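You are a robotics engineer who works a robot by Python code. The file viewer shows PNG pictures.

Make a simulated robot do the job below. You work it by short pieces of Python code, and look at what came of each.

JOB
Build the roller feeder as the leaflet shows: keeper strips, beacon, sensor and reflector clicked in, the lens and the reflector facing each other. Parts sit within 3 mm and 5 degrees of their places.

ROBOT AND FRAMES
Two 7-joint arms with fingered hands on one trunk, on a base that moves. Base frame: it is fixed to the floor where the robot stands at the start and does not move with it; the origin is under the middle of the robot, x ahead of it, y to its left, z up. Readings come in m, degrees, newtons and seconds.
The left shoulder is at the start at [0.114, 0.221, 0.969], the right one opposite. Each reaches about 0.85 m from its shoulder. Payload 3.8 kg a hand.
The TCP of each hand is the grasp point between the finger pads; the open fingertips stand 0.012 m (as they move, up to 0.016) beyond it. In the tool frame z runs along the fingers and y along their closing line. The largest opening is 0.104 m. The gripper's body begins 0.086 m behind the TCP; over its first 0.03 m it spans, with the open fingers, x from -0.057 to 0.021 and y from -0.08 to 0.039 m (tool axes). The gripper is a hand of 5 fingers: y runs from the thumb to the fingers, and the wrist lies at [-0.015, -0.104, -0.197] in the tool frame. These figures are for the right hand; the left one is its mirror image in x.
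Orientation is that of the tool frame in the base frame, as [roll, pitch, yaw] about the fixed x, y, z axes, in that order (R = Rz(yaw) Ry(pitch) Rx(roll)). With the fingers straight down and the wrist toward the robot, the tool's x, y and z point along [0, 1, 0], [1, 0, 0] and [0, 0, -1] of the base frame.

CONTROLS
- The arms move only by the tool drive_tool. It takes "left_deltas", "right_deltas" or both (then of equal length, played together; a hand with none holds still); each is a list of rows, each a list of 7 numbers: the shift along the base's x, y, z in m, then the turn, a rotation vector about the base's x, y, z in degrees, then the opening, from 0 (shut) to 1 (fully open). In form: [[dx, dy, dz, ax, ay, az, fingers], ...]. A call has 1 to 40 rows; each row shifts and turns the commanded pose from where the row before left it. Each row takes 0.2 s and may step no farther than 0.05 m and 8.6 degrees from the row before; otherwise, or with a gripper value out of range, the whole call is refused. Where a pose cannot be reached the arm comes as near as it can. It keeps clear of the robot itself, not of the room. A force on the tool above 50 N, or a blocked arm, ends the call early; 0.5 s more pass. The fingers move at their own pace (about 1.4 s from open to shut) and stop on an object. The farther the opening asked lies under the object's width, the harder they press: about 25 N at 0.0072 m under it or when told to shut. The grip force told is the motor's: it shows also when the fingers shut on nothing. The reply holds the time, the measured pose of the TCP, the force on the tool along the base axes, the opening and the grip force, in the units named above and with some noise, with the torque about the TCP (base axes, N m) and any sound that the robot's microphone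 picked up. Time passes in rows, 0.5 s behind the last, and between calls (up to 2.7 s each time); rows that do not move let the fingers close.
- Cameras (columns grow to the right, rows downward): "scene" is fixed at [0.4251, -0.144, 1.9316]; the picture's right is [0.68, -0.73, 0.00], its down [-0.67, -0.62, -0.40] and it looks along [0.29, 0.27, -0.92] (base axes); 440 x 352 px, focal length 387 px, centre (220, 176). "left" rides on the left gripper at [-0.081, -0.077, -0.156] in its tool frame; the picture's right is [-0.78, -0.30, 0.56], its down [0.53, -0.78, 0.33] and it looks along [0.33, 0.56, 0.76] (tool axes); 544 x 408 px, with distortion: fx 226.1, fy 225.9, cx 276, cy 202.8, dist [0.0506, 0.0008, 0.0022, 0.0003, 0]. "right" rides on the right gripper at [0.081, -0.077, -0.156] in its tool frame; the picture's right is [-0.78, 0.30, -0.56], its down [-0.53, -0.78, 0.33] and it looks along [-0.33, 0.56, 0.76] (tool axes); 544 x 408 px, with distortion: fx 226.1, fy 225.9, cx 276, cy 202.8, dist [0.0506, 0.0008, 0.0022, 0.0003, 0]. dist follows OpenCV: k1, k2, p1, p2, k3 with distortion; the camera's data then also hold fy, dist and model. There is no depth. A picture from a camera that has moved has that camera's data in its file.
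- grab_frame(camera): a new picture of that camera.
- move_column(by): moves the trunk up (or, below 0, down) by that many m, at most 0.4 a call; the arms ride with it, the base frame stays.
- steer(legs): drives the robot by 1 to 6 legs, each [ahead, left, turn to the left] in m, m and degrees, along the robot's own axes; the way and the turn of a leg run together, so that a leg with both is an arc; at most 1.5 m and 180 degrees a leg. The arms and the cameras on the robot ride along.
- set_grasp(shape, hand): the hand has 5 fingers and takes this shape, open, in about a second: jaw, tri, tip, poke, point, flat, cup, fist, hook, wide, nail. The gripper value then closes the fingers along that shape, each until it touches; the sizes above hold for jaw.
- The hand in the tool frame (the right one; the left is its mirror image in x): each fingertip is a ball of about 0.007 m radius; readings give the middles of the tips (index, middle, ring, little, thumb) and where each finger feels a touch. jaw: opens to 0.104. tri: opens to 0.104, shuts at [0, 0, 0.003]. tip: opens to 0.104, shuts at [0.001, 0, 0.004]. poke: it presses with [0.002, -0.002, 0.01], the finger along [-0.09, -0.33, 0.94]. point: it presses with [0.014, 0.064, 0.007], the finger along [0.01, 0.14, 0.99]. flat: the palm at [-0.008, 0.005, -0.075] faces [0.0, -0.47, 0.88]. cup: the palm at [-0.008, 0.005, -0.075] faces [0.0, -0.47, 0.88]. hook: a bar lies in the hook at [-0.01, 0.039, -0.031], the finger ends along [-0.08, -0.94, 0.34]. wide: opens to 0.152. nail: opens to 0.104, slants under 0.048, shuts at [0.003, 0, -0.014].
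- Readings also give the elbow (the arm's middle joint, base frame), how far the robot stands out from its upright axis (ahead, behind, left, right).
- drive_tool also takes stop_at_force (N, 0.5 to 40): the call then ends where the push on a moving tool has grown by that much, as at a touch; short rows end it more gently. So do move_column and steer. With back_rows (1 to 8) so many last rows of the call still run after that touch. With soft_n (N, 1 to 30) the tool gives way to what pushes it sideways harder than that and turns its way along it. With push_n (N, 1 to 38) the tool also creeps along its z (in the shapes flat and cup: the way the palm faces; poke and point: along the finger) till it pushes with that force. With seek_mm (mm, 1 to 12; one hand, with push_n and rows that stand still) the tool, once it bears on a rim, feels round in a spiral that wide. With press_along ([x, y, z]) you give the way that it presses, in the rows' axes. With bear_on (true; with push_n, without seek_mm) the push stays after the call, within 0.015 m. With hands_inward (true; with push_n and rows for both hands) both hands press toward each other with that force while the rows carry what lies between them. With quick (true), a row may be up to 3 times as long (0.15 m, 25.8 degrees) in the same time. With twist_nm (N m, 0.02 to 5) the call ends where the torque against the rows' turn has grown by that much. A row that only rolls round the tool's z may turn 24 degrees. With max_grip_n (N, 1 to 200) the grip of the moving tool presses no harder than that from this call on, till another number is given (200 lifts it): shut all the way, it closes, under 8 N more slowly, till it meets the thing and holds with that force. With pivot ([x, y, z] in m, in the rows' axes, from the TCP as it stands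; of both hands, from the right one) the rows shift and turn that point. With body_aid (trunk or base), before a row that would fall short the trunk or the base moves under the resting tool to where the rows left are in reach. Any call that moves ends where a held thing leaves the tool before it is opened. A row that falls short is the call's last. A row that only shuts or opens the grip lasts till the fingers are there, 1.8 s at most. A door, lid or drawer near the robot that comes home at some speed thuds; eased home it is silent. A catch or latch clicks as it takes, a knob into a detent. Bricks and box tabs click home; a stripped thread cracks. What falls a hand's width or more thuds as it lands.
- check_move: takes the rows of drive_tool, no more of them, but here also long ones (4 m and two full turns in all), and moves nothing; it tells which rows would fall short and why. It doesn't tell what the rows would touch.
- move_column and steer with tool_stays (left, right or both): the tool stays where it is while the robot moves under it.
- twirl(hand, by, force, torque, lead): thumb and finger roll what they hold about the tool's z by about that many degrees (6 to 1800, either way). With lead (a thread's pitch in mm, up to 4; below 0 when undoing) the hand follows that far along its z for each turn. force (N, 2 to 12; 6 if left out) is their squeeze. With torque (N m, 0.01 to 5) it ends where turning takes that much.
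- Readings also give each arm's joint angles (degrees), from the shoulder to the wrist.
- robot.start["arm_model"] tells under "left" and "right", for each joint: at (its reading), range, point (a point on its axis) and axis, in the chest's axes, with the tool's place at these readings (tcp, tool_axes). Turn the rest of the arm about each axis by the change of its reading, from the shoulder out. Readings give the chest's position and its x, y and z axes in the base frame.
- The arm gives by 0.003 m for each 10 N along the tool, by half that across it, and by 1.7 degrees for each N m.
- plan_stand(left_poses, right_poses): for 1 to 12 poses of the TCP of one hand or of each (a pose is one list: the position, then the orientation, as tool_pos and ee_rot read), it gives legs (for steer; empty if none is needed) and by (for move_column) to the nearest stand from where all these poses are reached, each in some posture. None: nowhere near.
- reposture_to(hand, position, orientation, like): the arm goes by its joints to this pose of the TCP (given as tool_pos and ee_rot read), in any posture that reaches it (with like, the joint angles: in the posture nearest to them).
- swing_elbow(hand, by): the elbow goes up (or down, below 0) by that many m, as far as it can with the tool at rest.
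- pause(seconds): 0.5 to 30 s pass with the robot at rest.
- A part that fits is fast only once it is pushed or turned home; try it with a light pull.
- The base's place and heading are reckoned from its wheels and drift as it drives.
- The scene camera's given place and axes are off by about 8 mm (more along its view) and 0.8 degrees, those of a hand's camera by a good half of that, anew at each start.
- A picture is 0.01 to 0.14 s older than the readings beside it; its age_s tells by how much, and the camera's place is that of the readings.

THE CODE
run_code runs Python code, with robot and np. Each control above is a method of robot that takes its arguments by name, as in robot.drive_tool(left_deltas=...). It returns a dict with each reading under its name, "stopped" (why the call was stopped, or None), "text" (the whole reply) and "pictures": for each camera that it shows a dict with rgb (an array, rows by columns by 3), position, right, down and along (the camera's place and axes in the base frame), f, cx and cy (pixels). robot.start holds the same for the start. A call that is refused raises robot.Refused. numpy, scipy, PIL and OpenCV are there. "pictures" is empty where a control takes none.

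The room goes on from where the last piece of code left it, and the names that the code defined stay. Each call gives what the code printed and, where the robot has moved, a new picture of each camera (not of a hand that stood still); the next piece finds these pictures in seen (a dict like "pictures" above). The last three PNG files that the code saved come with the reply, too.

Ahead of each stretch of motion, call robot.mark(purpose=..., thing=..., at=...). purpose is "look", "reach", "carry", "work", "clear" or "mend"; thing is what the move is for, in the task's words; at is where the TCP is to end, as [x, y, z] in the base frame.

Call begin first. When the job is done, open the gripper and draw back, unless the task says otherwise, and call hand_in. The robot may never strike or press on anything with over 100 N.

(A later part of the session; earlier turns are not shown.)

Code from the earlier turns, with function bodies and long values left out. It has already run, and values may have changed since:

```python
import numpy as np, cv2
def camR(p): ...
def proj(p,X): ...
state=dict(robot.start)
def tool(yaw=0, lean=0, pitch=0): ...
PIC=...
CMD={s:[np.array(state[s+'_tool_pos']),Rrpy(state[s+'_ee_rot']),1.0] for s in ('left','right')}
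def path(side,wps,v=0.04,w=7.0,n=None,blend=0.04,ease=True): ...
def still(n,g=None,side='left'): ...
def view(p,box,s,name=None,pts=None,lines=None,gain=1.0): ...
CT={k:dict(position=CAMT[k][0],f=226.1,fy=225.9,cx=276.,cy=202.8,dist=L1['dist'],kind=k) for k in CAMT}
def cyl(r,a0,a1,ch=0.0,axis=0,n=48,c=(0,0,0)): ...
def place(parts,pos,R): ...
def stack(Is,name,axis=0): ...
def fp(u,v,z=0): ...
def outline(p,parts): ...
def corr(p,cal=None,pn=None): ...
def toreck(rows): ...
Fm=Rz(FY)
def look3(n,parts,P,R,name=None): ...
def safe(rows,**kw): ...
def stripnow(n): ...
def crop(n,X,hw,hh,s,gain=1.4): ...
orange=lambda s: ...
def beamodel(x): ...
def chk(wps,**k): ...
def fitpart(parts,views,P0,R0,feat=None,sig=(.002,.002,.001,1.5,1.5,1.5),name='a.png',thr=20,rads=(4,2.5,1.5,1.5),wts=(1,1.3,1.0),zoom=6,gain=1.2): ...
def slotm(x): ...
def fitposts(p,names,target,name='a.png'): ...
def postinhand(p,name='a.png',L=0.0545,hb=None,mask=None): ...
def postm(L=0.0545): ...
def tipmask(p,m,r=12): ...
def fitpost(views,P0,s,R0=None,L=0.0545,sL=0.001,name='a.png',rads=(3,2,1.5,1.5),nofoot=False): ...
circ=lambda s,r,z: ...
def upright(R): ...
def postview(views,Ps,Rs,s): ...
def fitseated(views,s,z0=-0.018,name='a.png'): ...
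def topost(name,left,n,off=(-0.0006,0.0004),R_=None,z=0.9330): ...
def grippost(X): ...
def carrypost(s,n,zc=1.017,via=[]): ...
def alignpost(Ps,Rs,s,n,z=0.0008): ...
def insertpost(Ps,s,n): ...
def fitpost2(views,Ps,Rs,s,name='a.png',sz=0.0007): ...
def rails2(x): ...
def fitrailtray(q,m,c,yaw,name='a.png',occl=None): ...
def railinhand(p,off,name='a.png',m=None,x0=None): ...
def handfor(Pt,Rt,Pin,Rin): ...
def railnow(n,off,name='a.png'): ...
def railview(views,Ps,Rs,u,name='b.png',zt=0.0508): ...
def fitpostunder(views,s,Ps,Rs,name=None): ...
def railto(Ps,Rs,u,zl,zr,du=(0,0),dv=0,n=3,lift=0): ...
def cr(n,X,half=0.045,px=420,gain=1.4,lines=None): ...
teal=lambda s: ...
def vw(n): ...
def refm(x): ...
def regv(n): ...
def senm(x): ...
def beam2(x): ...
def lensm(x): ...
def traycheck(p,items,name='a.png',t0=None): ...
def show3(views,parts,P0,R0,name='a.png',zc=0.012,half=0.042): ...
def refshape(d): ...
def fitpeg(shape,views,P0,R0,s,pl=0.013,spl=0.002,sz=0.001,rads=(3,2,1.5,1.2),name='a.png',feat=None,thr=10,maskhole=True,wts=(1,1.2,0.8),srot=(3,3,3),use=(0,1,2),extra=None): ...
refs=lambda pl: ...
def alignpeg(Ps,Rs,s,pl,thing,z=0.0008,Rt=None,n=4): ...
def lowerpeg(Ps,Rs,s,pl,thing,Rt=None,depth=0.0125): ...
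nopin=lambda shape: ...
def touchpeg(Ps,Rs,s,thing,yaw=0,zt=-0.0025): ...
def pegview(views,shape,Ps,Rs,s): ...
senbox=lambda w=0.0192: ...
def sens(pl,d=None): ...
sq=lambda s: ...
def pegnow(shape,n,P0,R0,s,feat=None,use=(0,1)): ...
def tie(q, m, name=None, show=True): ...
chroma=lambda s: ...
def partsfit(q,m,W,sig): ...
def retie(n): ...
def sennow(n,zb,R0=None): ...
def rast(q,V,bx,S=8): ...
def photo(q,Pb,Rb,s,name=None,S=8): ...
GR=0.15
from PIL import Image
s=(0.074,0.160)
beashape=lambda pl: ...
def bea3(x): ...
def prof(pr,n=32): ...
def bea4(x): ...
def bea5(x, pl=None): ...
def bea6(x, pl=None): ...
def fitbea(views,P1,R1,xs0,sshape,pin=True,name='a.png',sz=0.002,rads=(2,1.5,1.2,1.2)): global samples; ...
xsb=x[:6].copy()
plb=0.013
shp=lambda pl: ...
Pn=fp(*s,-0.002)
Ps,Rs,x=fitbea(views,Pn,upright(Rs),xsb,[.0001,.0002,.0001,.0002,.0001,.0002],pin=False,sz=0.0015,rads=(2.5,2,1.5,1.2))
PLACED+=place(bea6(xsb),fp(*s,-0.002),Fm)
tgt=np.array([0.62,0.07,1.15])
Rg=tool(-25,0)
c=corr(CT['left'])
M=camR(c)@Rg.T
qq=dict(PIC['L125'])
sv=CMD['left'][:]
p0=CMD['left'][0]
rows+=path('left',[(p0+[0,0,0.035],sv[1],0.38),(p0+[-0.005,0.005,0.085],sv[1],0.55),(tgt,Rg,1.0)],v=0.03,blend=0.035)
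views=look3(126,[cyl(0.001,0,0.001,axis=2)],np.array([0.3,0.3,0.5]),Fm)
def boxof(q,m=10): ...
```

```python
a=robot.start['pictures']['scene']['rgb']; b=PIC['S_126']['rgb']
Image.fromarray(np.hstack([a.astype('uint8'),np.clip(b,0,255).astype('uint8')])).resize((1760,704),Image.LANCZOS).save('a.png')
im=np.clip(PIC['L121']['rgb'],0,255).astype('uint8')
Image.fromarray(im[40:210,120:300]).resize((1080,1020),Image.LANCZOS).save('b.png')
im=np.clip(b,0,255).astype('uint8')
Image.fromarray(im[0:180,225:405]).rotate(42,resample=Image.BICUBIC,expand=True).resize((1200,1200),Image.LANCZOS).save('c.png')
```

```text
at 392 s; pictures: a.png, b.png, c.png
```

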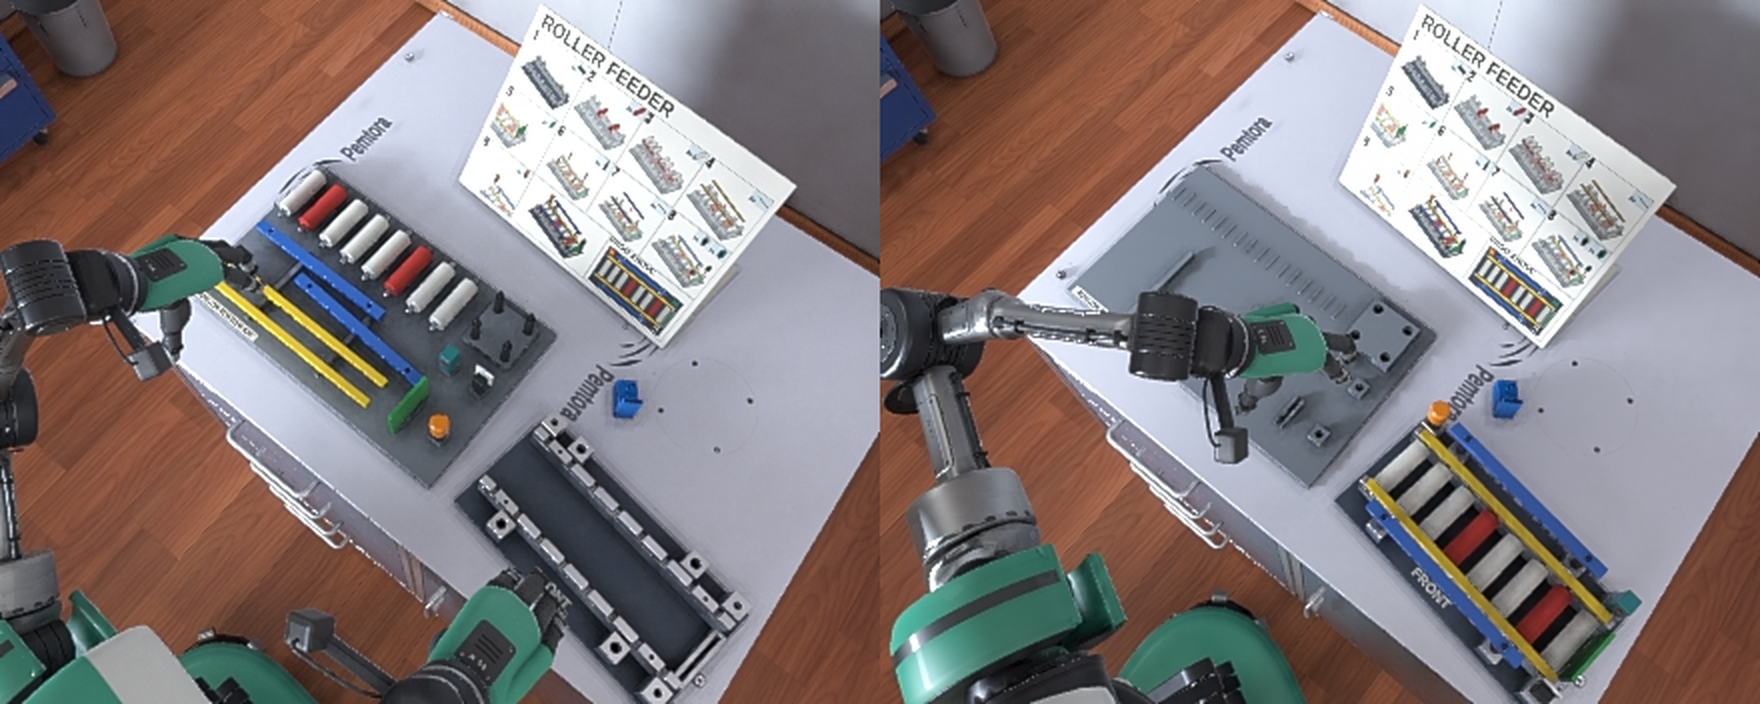

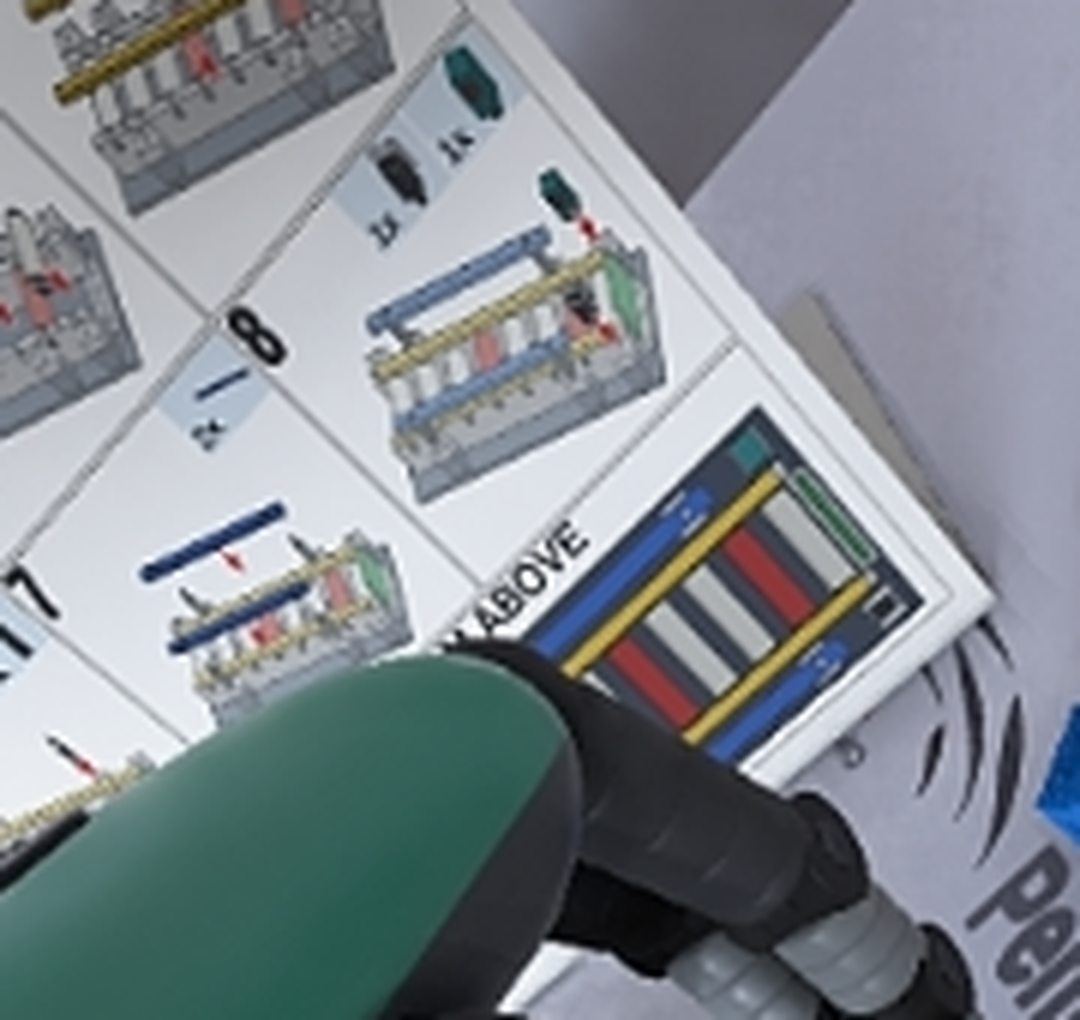

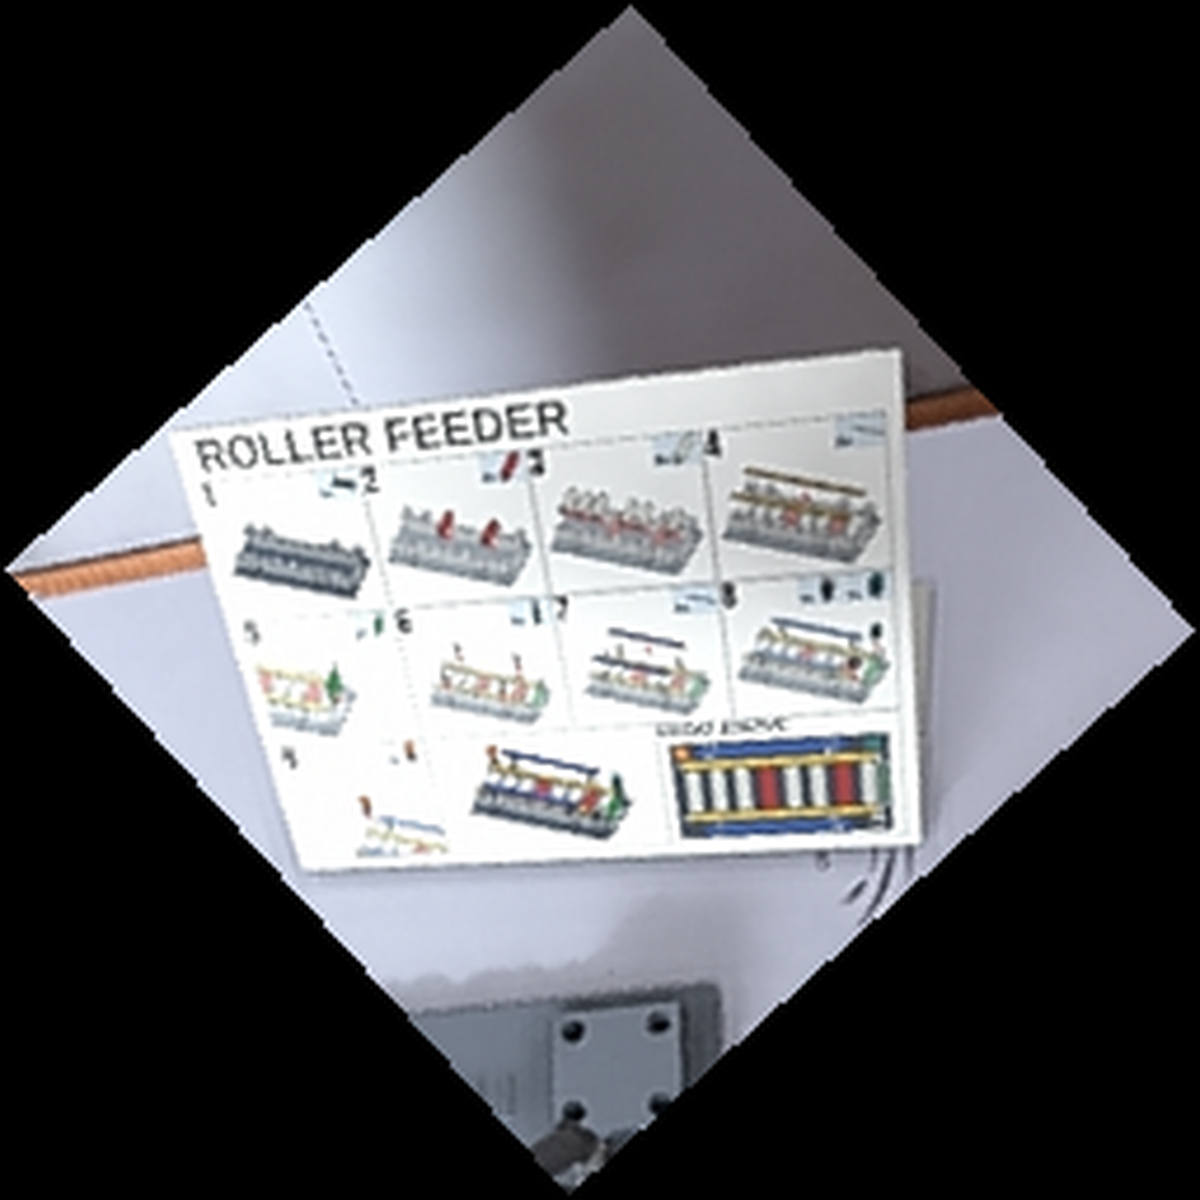

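Request:
hand_in()

```text
Handed in.
```

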